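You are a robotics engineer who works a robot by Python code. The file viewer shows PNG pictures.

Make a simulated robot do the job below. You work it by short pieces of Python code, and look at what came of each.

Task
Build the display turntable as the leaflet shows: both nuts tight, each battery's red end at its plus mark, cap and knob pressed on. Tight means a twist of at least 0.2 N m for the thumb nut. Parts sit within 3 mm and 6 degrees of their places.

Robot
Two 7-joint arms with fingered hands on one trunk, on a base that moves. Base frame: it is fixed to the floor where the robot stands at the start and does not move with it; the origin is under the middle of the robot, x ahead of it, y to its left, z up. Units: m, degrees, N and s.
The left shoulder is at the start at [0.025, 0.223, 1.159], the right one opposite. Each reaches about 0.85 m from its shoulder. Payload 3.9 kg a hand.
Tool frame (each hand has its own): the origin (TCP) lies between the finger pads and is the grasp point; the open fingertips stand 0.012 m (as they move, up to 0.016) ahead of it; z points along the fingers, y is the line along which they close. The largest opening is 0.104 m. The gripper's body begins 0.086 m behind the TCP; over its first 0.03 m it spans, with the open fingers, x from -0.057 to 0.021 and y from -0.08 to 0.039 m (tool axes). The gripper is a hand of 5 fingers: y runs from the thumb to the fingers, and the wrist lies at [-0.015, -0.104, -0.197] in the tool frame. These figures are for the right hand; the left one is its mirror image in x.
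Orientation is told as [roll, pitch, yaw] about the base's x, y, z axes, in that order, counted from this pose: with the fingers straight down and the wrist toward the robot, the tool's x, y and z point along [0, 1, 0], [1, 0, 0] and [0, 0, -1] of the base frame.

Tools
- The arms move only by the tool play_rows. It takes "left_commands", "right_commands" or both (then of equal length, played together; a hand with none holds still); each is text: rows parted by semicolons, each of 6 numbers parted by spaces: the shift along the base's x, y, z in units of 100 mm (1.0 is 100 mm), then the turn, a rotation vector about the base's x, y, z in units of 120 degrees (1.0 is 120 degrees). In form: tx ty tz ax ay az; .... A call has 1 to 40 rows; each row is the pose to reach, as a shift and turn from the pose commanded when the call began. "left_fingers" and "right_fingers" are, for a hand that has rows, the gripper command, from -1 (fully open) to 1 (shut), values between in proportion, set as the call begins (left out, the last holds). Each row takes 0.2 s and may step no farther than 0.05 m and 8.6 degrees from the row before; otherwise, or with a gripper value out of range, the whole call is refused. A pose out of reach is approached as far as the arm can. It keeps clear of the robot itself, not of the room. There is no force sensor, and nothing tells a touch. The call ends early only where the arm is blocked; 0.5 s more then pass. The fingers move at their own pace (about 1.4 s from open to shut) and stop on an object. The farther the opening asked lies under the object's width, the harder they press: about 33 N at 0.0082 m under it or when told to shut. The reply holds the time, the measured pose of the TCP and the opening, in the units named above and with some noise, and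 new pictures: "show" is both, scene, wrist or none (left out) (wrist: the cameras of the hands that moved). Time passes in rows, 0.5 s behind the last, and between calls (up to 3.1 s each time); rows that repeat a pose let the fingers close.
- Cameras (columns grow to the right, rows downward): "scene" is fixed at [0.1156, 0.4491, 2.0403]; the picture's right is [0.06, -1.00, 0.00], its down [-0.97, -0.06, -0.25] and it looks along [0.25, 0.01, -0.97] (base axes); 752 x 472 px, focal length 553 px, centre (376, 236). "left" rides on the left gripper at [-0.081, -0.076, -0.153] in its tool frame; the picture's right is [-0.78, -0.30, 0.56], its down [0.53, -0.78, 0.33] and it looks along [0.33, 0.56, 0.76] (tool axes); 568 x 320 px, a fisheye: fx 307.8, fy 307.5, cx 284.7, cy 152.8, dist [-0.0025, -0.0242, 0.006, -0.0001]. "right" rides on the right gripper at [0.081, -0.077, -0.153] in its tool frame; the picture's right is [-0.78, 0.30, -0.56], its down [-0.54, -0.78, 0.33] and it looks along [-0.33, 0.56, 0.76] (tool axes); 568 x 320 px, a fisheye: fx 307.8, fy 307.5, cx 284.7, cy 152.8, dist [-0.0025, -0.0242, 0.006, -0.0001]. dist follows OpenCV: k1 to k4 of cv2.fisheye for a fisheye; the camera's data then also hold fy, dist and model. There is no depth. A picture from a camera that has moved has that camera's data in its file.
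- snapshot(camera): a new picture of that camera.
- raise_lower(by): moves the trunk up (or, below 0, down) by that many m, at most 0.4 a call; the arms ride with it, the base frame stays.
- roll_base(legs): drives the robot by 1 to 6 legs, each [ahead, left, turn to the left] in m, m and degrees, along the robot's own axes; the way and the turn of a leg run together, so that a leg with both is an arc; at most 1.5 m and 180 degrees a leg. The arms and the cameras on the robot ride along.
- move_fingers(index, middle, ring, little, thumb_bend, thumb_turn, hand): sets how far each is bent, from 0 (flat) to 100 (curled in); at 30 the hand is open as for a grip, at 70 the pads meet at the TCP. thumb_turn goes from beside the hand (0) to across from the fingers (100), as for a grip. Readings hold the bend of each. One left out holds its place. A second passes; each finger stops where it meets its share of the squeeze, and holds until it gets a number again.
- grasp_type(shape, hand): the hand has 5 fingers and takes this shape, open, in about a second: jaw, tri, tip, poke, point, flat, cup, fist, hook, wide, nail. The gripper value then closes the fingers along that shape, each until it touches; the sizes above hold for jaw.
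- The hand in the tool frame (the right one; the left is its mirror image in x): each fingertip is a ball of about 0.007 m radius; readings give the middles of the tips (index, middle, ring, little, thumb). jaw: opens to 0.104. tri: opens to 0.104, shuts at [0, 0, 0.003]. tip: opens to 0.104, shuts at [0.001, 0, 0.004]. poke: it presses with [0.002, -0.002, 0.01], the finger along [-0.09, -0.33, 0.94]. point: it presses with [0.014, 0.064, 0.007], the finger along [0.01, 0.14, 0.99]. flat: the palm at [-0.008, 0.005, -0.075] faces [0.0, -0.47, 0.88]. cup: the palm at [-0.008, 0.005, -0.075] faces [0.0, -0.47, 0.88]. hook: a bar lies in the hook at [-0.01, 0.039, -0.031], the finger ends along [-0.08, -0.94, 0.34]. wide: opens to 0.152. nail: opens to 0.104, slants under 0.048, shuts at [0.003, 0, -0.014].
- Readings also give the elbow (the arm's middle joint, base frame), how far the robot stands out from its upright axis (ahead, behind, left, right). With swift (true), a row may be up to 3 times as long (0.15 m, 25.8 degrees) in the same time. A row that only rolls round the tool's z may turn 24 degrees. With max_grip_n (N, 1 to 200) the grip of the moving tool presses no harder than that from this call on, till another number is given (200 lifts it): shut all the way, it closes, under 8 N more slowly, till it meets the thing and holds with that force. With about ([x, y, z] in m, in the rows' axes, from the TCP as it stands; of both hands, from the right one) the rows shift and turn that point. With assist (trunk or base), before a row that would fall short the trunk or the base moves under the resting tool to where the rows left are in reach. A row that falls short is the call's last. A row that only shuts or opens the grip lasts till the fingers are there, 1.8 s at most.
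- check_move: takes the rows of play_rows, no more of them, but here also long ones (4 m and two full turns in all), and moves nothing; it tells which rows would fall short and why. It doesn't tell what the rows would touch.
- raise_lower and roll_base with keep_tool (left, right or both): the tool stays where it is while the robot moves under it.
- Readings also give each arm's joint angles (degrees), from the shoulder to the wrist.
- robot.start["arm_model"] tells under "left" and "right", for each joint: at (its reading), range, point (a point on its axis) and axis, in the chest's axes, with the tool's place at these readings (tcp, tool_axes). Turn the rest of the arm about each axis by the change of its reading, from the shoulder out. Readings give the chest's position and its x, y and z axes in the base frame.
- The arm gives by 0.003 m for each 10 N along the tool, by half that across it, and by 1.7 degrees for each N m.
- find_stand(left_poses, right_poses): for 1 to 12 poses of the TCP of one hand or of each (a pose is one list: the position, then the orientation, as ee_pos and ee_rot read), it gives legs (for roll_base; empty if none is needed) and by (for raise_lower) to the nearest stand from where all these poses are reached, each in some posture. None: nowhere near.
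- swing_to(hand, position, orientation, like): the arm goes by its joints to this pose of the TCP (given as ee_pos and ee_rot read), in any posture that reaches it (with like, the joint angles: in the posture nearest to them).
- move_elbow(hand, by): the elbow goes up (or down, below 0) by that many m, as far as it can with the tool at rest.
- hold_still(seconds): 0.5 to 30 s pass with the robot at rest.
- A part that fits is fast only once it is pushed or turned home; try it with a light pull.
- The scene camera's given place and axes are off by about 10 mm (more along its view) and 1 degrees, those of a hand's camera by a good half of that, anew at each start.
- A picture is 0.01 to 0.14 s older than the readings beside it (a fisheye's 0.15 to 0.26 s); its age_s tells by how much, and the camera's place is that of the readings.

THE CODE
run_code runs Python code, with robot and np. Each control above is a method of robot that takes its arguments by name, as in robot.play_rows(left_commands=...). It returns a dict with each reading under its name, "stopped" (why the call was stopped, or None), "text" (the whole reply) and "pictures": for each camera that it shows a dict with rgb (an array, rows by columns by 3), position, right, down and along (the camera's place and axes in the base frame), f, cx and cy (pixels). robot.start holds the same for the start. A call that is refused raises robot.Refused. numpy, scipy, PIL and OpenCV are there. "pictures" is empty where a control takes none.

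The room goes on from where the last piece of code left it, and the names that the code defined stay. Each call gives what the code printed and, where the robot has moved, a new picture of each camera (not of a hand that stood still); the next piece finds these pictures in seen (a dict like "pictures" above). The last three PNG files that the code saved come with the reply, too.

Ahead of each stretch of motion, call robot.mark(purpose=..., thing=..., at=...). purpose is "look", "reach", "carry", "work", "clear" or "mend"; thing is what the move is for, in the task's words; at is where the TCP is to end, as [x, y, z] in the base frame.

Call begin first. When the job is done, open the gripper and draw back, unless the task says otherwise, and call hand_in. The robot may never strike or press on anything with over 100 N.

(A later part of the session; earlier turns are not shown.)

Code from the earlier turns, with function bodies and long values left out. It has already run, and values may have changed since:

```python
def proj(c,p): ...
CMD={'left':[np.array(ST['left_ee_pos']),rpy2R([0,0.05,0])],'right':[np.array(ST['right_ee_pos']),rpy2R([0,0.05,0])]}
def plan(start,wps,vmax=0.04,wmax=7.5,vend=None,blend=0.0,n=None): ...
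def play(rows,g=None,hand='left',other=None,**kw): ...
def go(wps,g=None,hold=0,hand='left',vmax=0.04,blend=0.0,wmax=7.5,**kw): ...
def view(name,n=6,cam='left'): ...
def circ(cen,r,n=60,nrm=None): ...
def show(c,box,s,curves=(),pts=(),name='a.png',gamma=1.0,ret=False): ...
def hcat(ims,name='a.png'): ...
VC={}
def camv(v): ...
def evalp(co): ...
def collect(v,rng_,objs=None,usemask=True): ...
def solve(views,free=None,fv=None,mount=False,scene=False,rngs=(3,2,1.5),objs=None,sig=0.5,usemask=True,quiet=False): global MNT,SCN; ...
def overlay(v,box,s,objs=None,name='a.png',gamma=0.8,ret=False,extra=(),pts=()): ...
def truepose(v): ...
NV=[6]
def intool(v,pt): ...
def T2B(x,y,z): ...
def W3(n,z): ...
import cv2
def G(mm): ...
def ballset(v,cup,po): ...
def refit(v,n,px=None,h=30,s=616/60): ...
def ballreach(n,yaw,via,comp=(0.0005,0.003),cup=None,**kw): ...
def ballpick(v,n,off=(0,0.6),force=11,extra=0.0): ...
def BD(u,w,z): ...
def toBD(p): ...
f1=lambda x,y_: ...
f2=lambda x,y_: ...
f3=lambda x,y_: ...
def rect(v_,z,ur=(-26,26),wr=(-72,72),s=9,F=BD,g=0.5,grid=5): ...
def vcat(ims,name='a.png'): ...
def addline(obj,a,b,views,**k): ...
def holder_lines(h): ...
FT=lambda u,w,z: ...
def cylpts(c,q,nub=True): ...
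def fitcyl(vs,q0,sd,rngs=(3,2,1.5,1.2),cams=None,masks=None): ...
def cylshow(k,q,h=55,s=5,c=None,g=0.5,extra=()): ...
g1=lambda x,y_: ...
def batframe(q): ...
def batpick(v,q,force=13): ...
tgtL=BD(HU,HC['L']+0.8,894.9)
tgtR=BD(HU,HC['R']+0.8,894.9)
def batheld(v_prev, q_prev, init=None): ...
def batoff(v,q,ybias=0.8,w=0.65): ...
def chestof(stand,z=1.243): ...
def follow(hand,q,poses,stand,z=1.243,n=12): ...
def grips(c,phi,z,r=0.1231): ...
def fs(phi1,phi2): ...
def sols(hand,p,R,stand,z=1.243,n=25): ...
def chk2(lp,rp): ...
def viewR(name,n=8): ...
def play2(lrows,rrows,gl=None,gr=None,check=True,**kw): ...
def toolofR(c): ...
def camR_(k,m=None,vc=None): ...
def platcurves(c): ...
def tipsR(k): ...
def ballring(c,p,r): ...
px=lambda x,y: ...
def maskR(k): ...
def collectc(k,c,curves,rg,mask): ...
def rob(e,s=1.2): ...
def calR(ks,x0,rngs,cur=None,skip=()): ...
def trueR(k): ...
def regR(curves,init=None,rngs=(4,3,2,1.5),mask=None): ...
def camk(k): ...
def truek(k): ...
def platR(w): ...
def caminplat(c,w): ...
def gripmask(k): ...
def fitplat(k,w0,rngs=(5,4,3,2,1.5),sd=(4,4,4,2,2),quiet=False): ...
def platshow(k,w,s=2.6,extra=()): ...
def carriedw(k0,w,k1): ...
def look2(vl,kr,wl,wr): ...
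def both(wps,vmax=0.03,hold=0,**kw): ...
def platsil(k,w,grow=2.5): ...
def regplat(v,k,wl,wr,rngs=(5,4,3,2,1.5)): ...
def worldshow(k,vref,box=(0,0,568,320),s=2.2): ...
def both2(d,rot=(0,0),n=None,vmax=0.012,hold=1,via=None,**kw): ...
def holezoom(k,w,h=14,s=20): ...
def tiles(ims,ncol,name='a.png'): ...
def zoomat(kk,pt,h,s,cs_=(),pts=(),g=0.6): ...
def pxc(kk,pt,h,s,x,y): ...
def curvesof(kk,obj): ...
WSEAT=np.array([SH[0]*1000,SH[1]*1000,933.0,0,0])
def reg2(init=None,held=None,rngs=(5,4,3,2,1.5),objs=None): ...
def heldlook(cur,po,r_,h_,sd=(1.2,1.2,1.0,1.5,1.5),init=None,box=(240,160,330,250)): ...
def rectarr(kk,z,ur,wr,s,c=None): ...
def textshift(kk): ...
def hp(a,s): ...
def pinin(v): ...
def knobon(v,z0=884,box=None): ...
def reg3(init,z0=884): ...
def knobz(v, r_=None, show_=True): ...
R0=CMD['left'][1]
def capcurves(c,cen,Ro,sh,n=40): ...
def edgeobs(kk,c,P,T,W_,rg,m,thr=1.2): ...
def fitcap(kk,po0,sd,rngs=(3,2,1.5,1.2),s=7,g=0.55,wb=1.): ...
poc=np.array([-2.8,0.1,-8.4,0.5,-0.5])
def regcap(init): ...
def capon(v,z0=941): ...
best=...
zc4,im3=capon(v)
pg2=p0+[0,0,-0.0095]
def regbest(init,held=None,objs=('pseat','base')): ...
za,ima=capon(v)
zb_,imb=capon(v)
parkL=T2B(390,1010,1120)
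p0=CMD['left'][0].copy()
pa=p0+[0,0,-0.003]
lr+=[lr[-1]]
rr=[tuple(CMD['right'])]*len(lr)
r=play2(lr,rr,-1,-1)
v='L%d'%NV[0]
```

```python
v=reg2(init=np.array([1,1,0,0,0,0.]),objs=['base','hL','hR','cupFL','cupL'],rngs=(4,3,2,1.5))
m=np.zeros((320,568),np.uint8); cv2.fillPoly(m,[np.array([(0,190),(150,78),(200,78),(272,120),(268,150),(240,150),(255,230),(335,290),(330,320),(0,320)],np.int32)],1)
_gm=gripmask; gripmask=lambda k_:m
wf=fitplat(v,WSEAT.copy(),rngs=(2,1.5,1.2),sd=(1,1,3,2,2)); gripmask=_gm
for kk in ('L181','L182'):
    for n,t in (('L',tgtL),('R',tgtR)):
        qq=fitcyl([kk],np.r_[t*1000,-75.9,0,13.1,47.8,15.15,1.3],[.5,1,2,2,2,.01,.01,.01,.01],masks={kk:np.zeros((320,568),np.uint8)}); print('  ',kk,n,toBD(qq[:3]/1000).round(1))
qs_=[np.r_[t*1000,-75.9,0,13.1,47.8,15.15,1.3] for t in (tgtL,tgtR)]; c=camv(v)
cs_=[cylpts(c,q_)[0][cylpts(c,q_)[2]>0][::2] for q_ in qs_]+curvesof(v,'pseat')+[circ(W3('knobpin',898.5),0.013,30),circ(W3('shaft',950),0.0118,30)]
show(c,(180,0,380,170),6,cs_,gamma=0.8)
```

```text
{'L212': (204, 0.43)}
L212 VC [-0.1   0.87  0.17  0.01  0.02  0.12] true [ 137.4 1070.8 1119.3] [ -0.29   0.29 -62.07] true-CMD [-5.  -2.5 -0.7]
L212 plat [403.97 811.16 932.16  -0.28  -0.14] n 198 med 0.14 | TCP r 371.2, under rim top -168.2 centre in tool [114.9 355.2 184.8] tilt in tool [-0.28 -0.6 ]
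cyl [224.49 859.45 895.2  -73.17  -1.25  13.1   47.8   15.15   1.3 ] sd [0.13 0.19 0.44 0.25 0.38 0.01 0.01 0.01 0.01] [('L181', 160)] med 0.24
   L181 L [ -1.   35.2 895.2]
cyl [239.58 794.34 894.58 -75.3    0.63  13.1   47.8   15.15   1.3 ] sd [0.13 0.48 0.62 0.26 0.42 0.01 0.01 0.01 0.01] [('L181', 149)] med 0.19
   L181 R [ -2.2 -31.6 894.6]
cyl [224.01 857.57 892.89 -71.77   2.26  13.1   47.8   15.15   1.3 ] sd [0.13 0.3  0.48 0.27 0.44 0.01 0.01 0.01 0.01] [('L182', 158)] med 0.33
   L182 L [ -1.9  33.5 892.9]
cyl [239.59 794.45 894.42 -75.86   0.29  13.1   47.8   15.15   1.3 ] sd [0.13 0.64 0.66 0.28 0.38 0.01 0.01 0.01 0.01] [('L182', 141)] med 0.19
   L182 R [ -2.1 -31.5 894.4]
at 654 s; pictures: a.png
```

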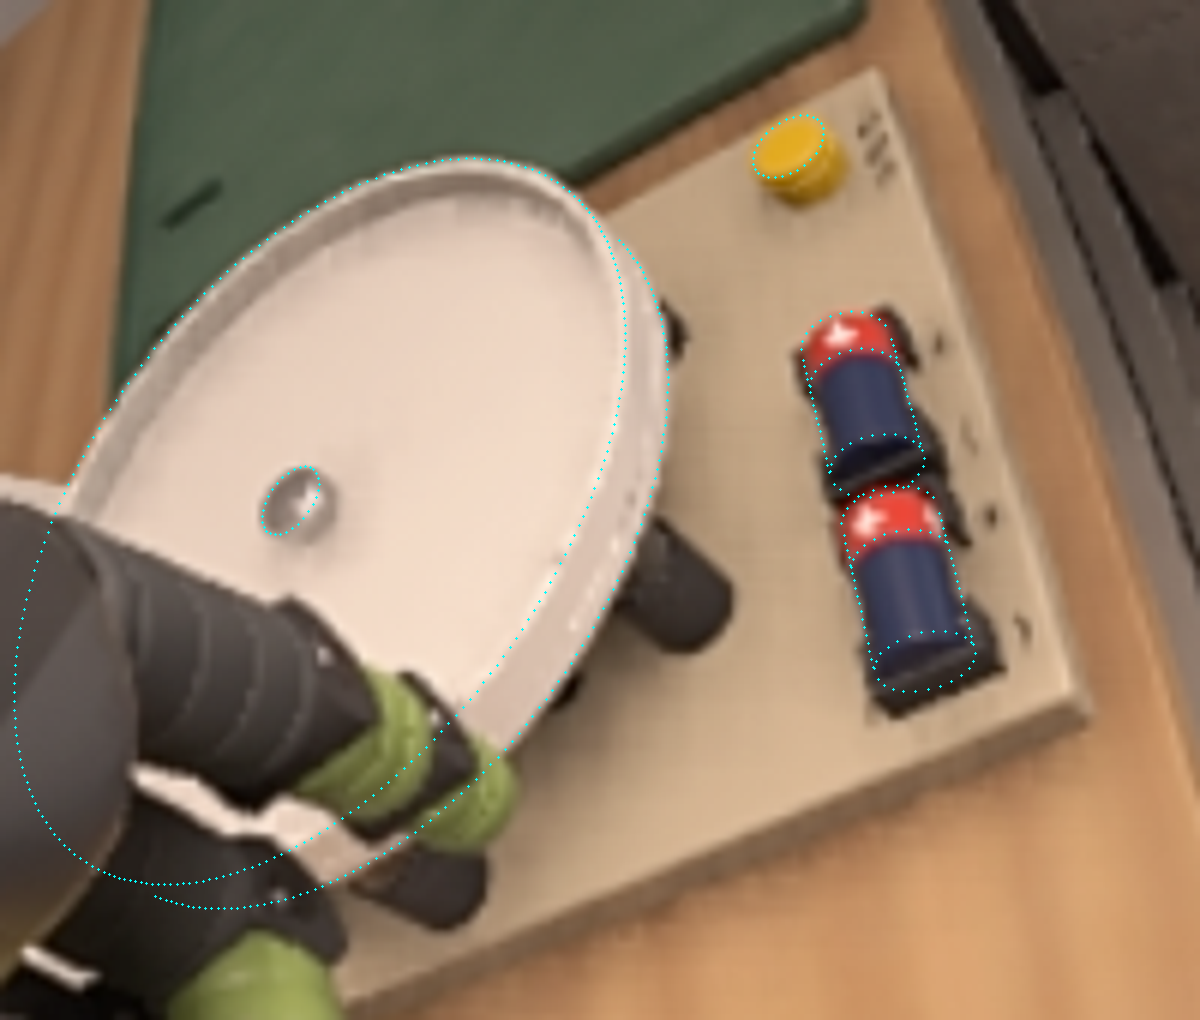

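Request:
hand_in()

```text
Handed in.
```

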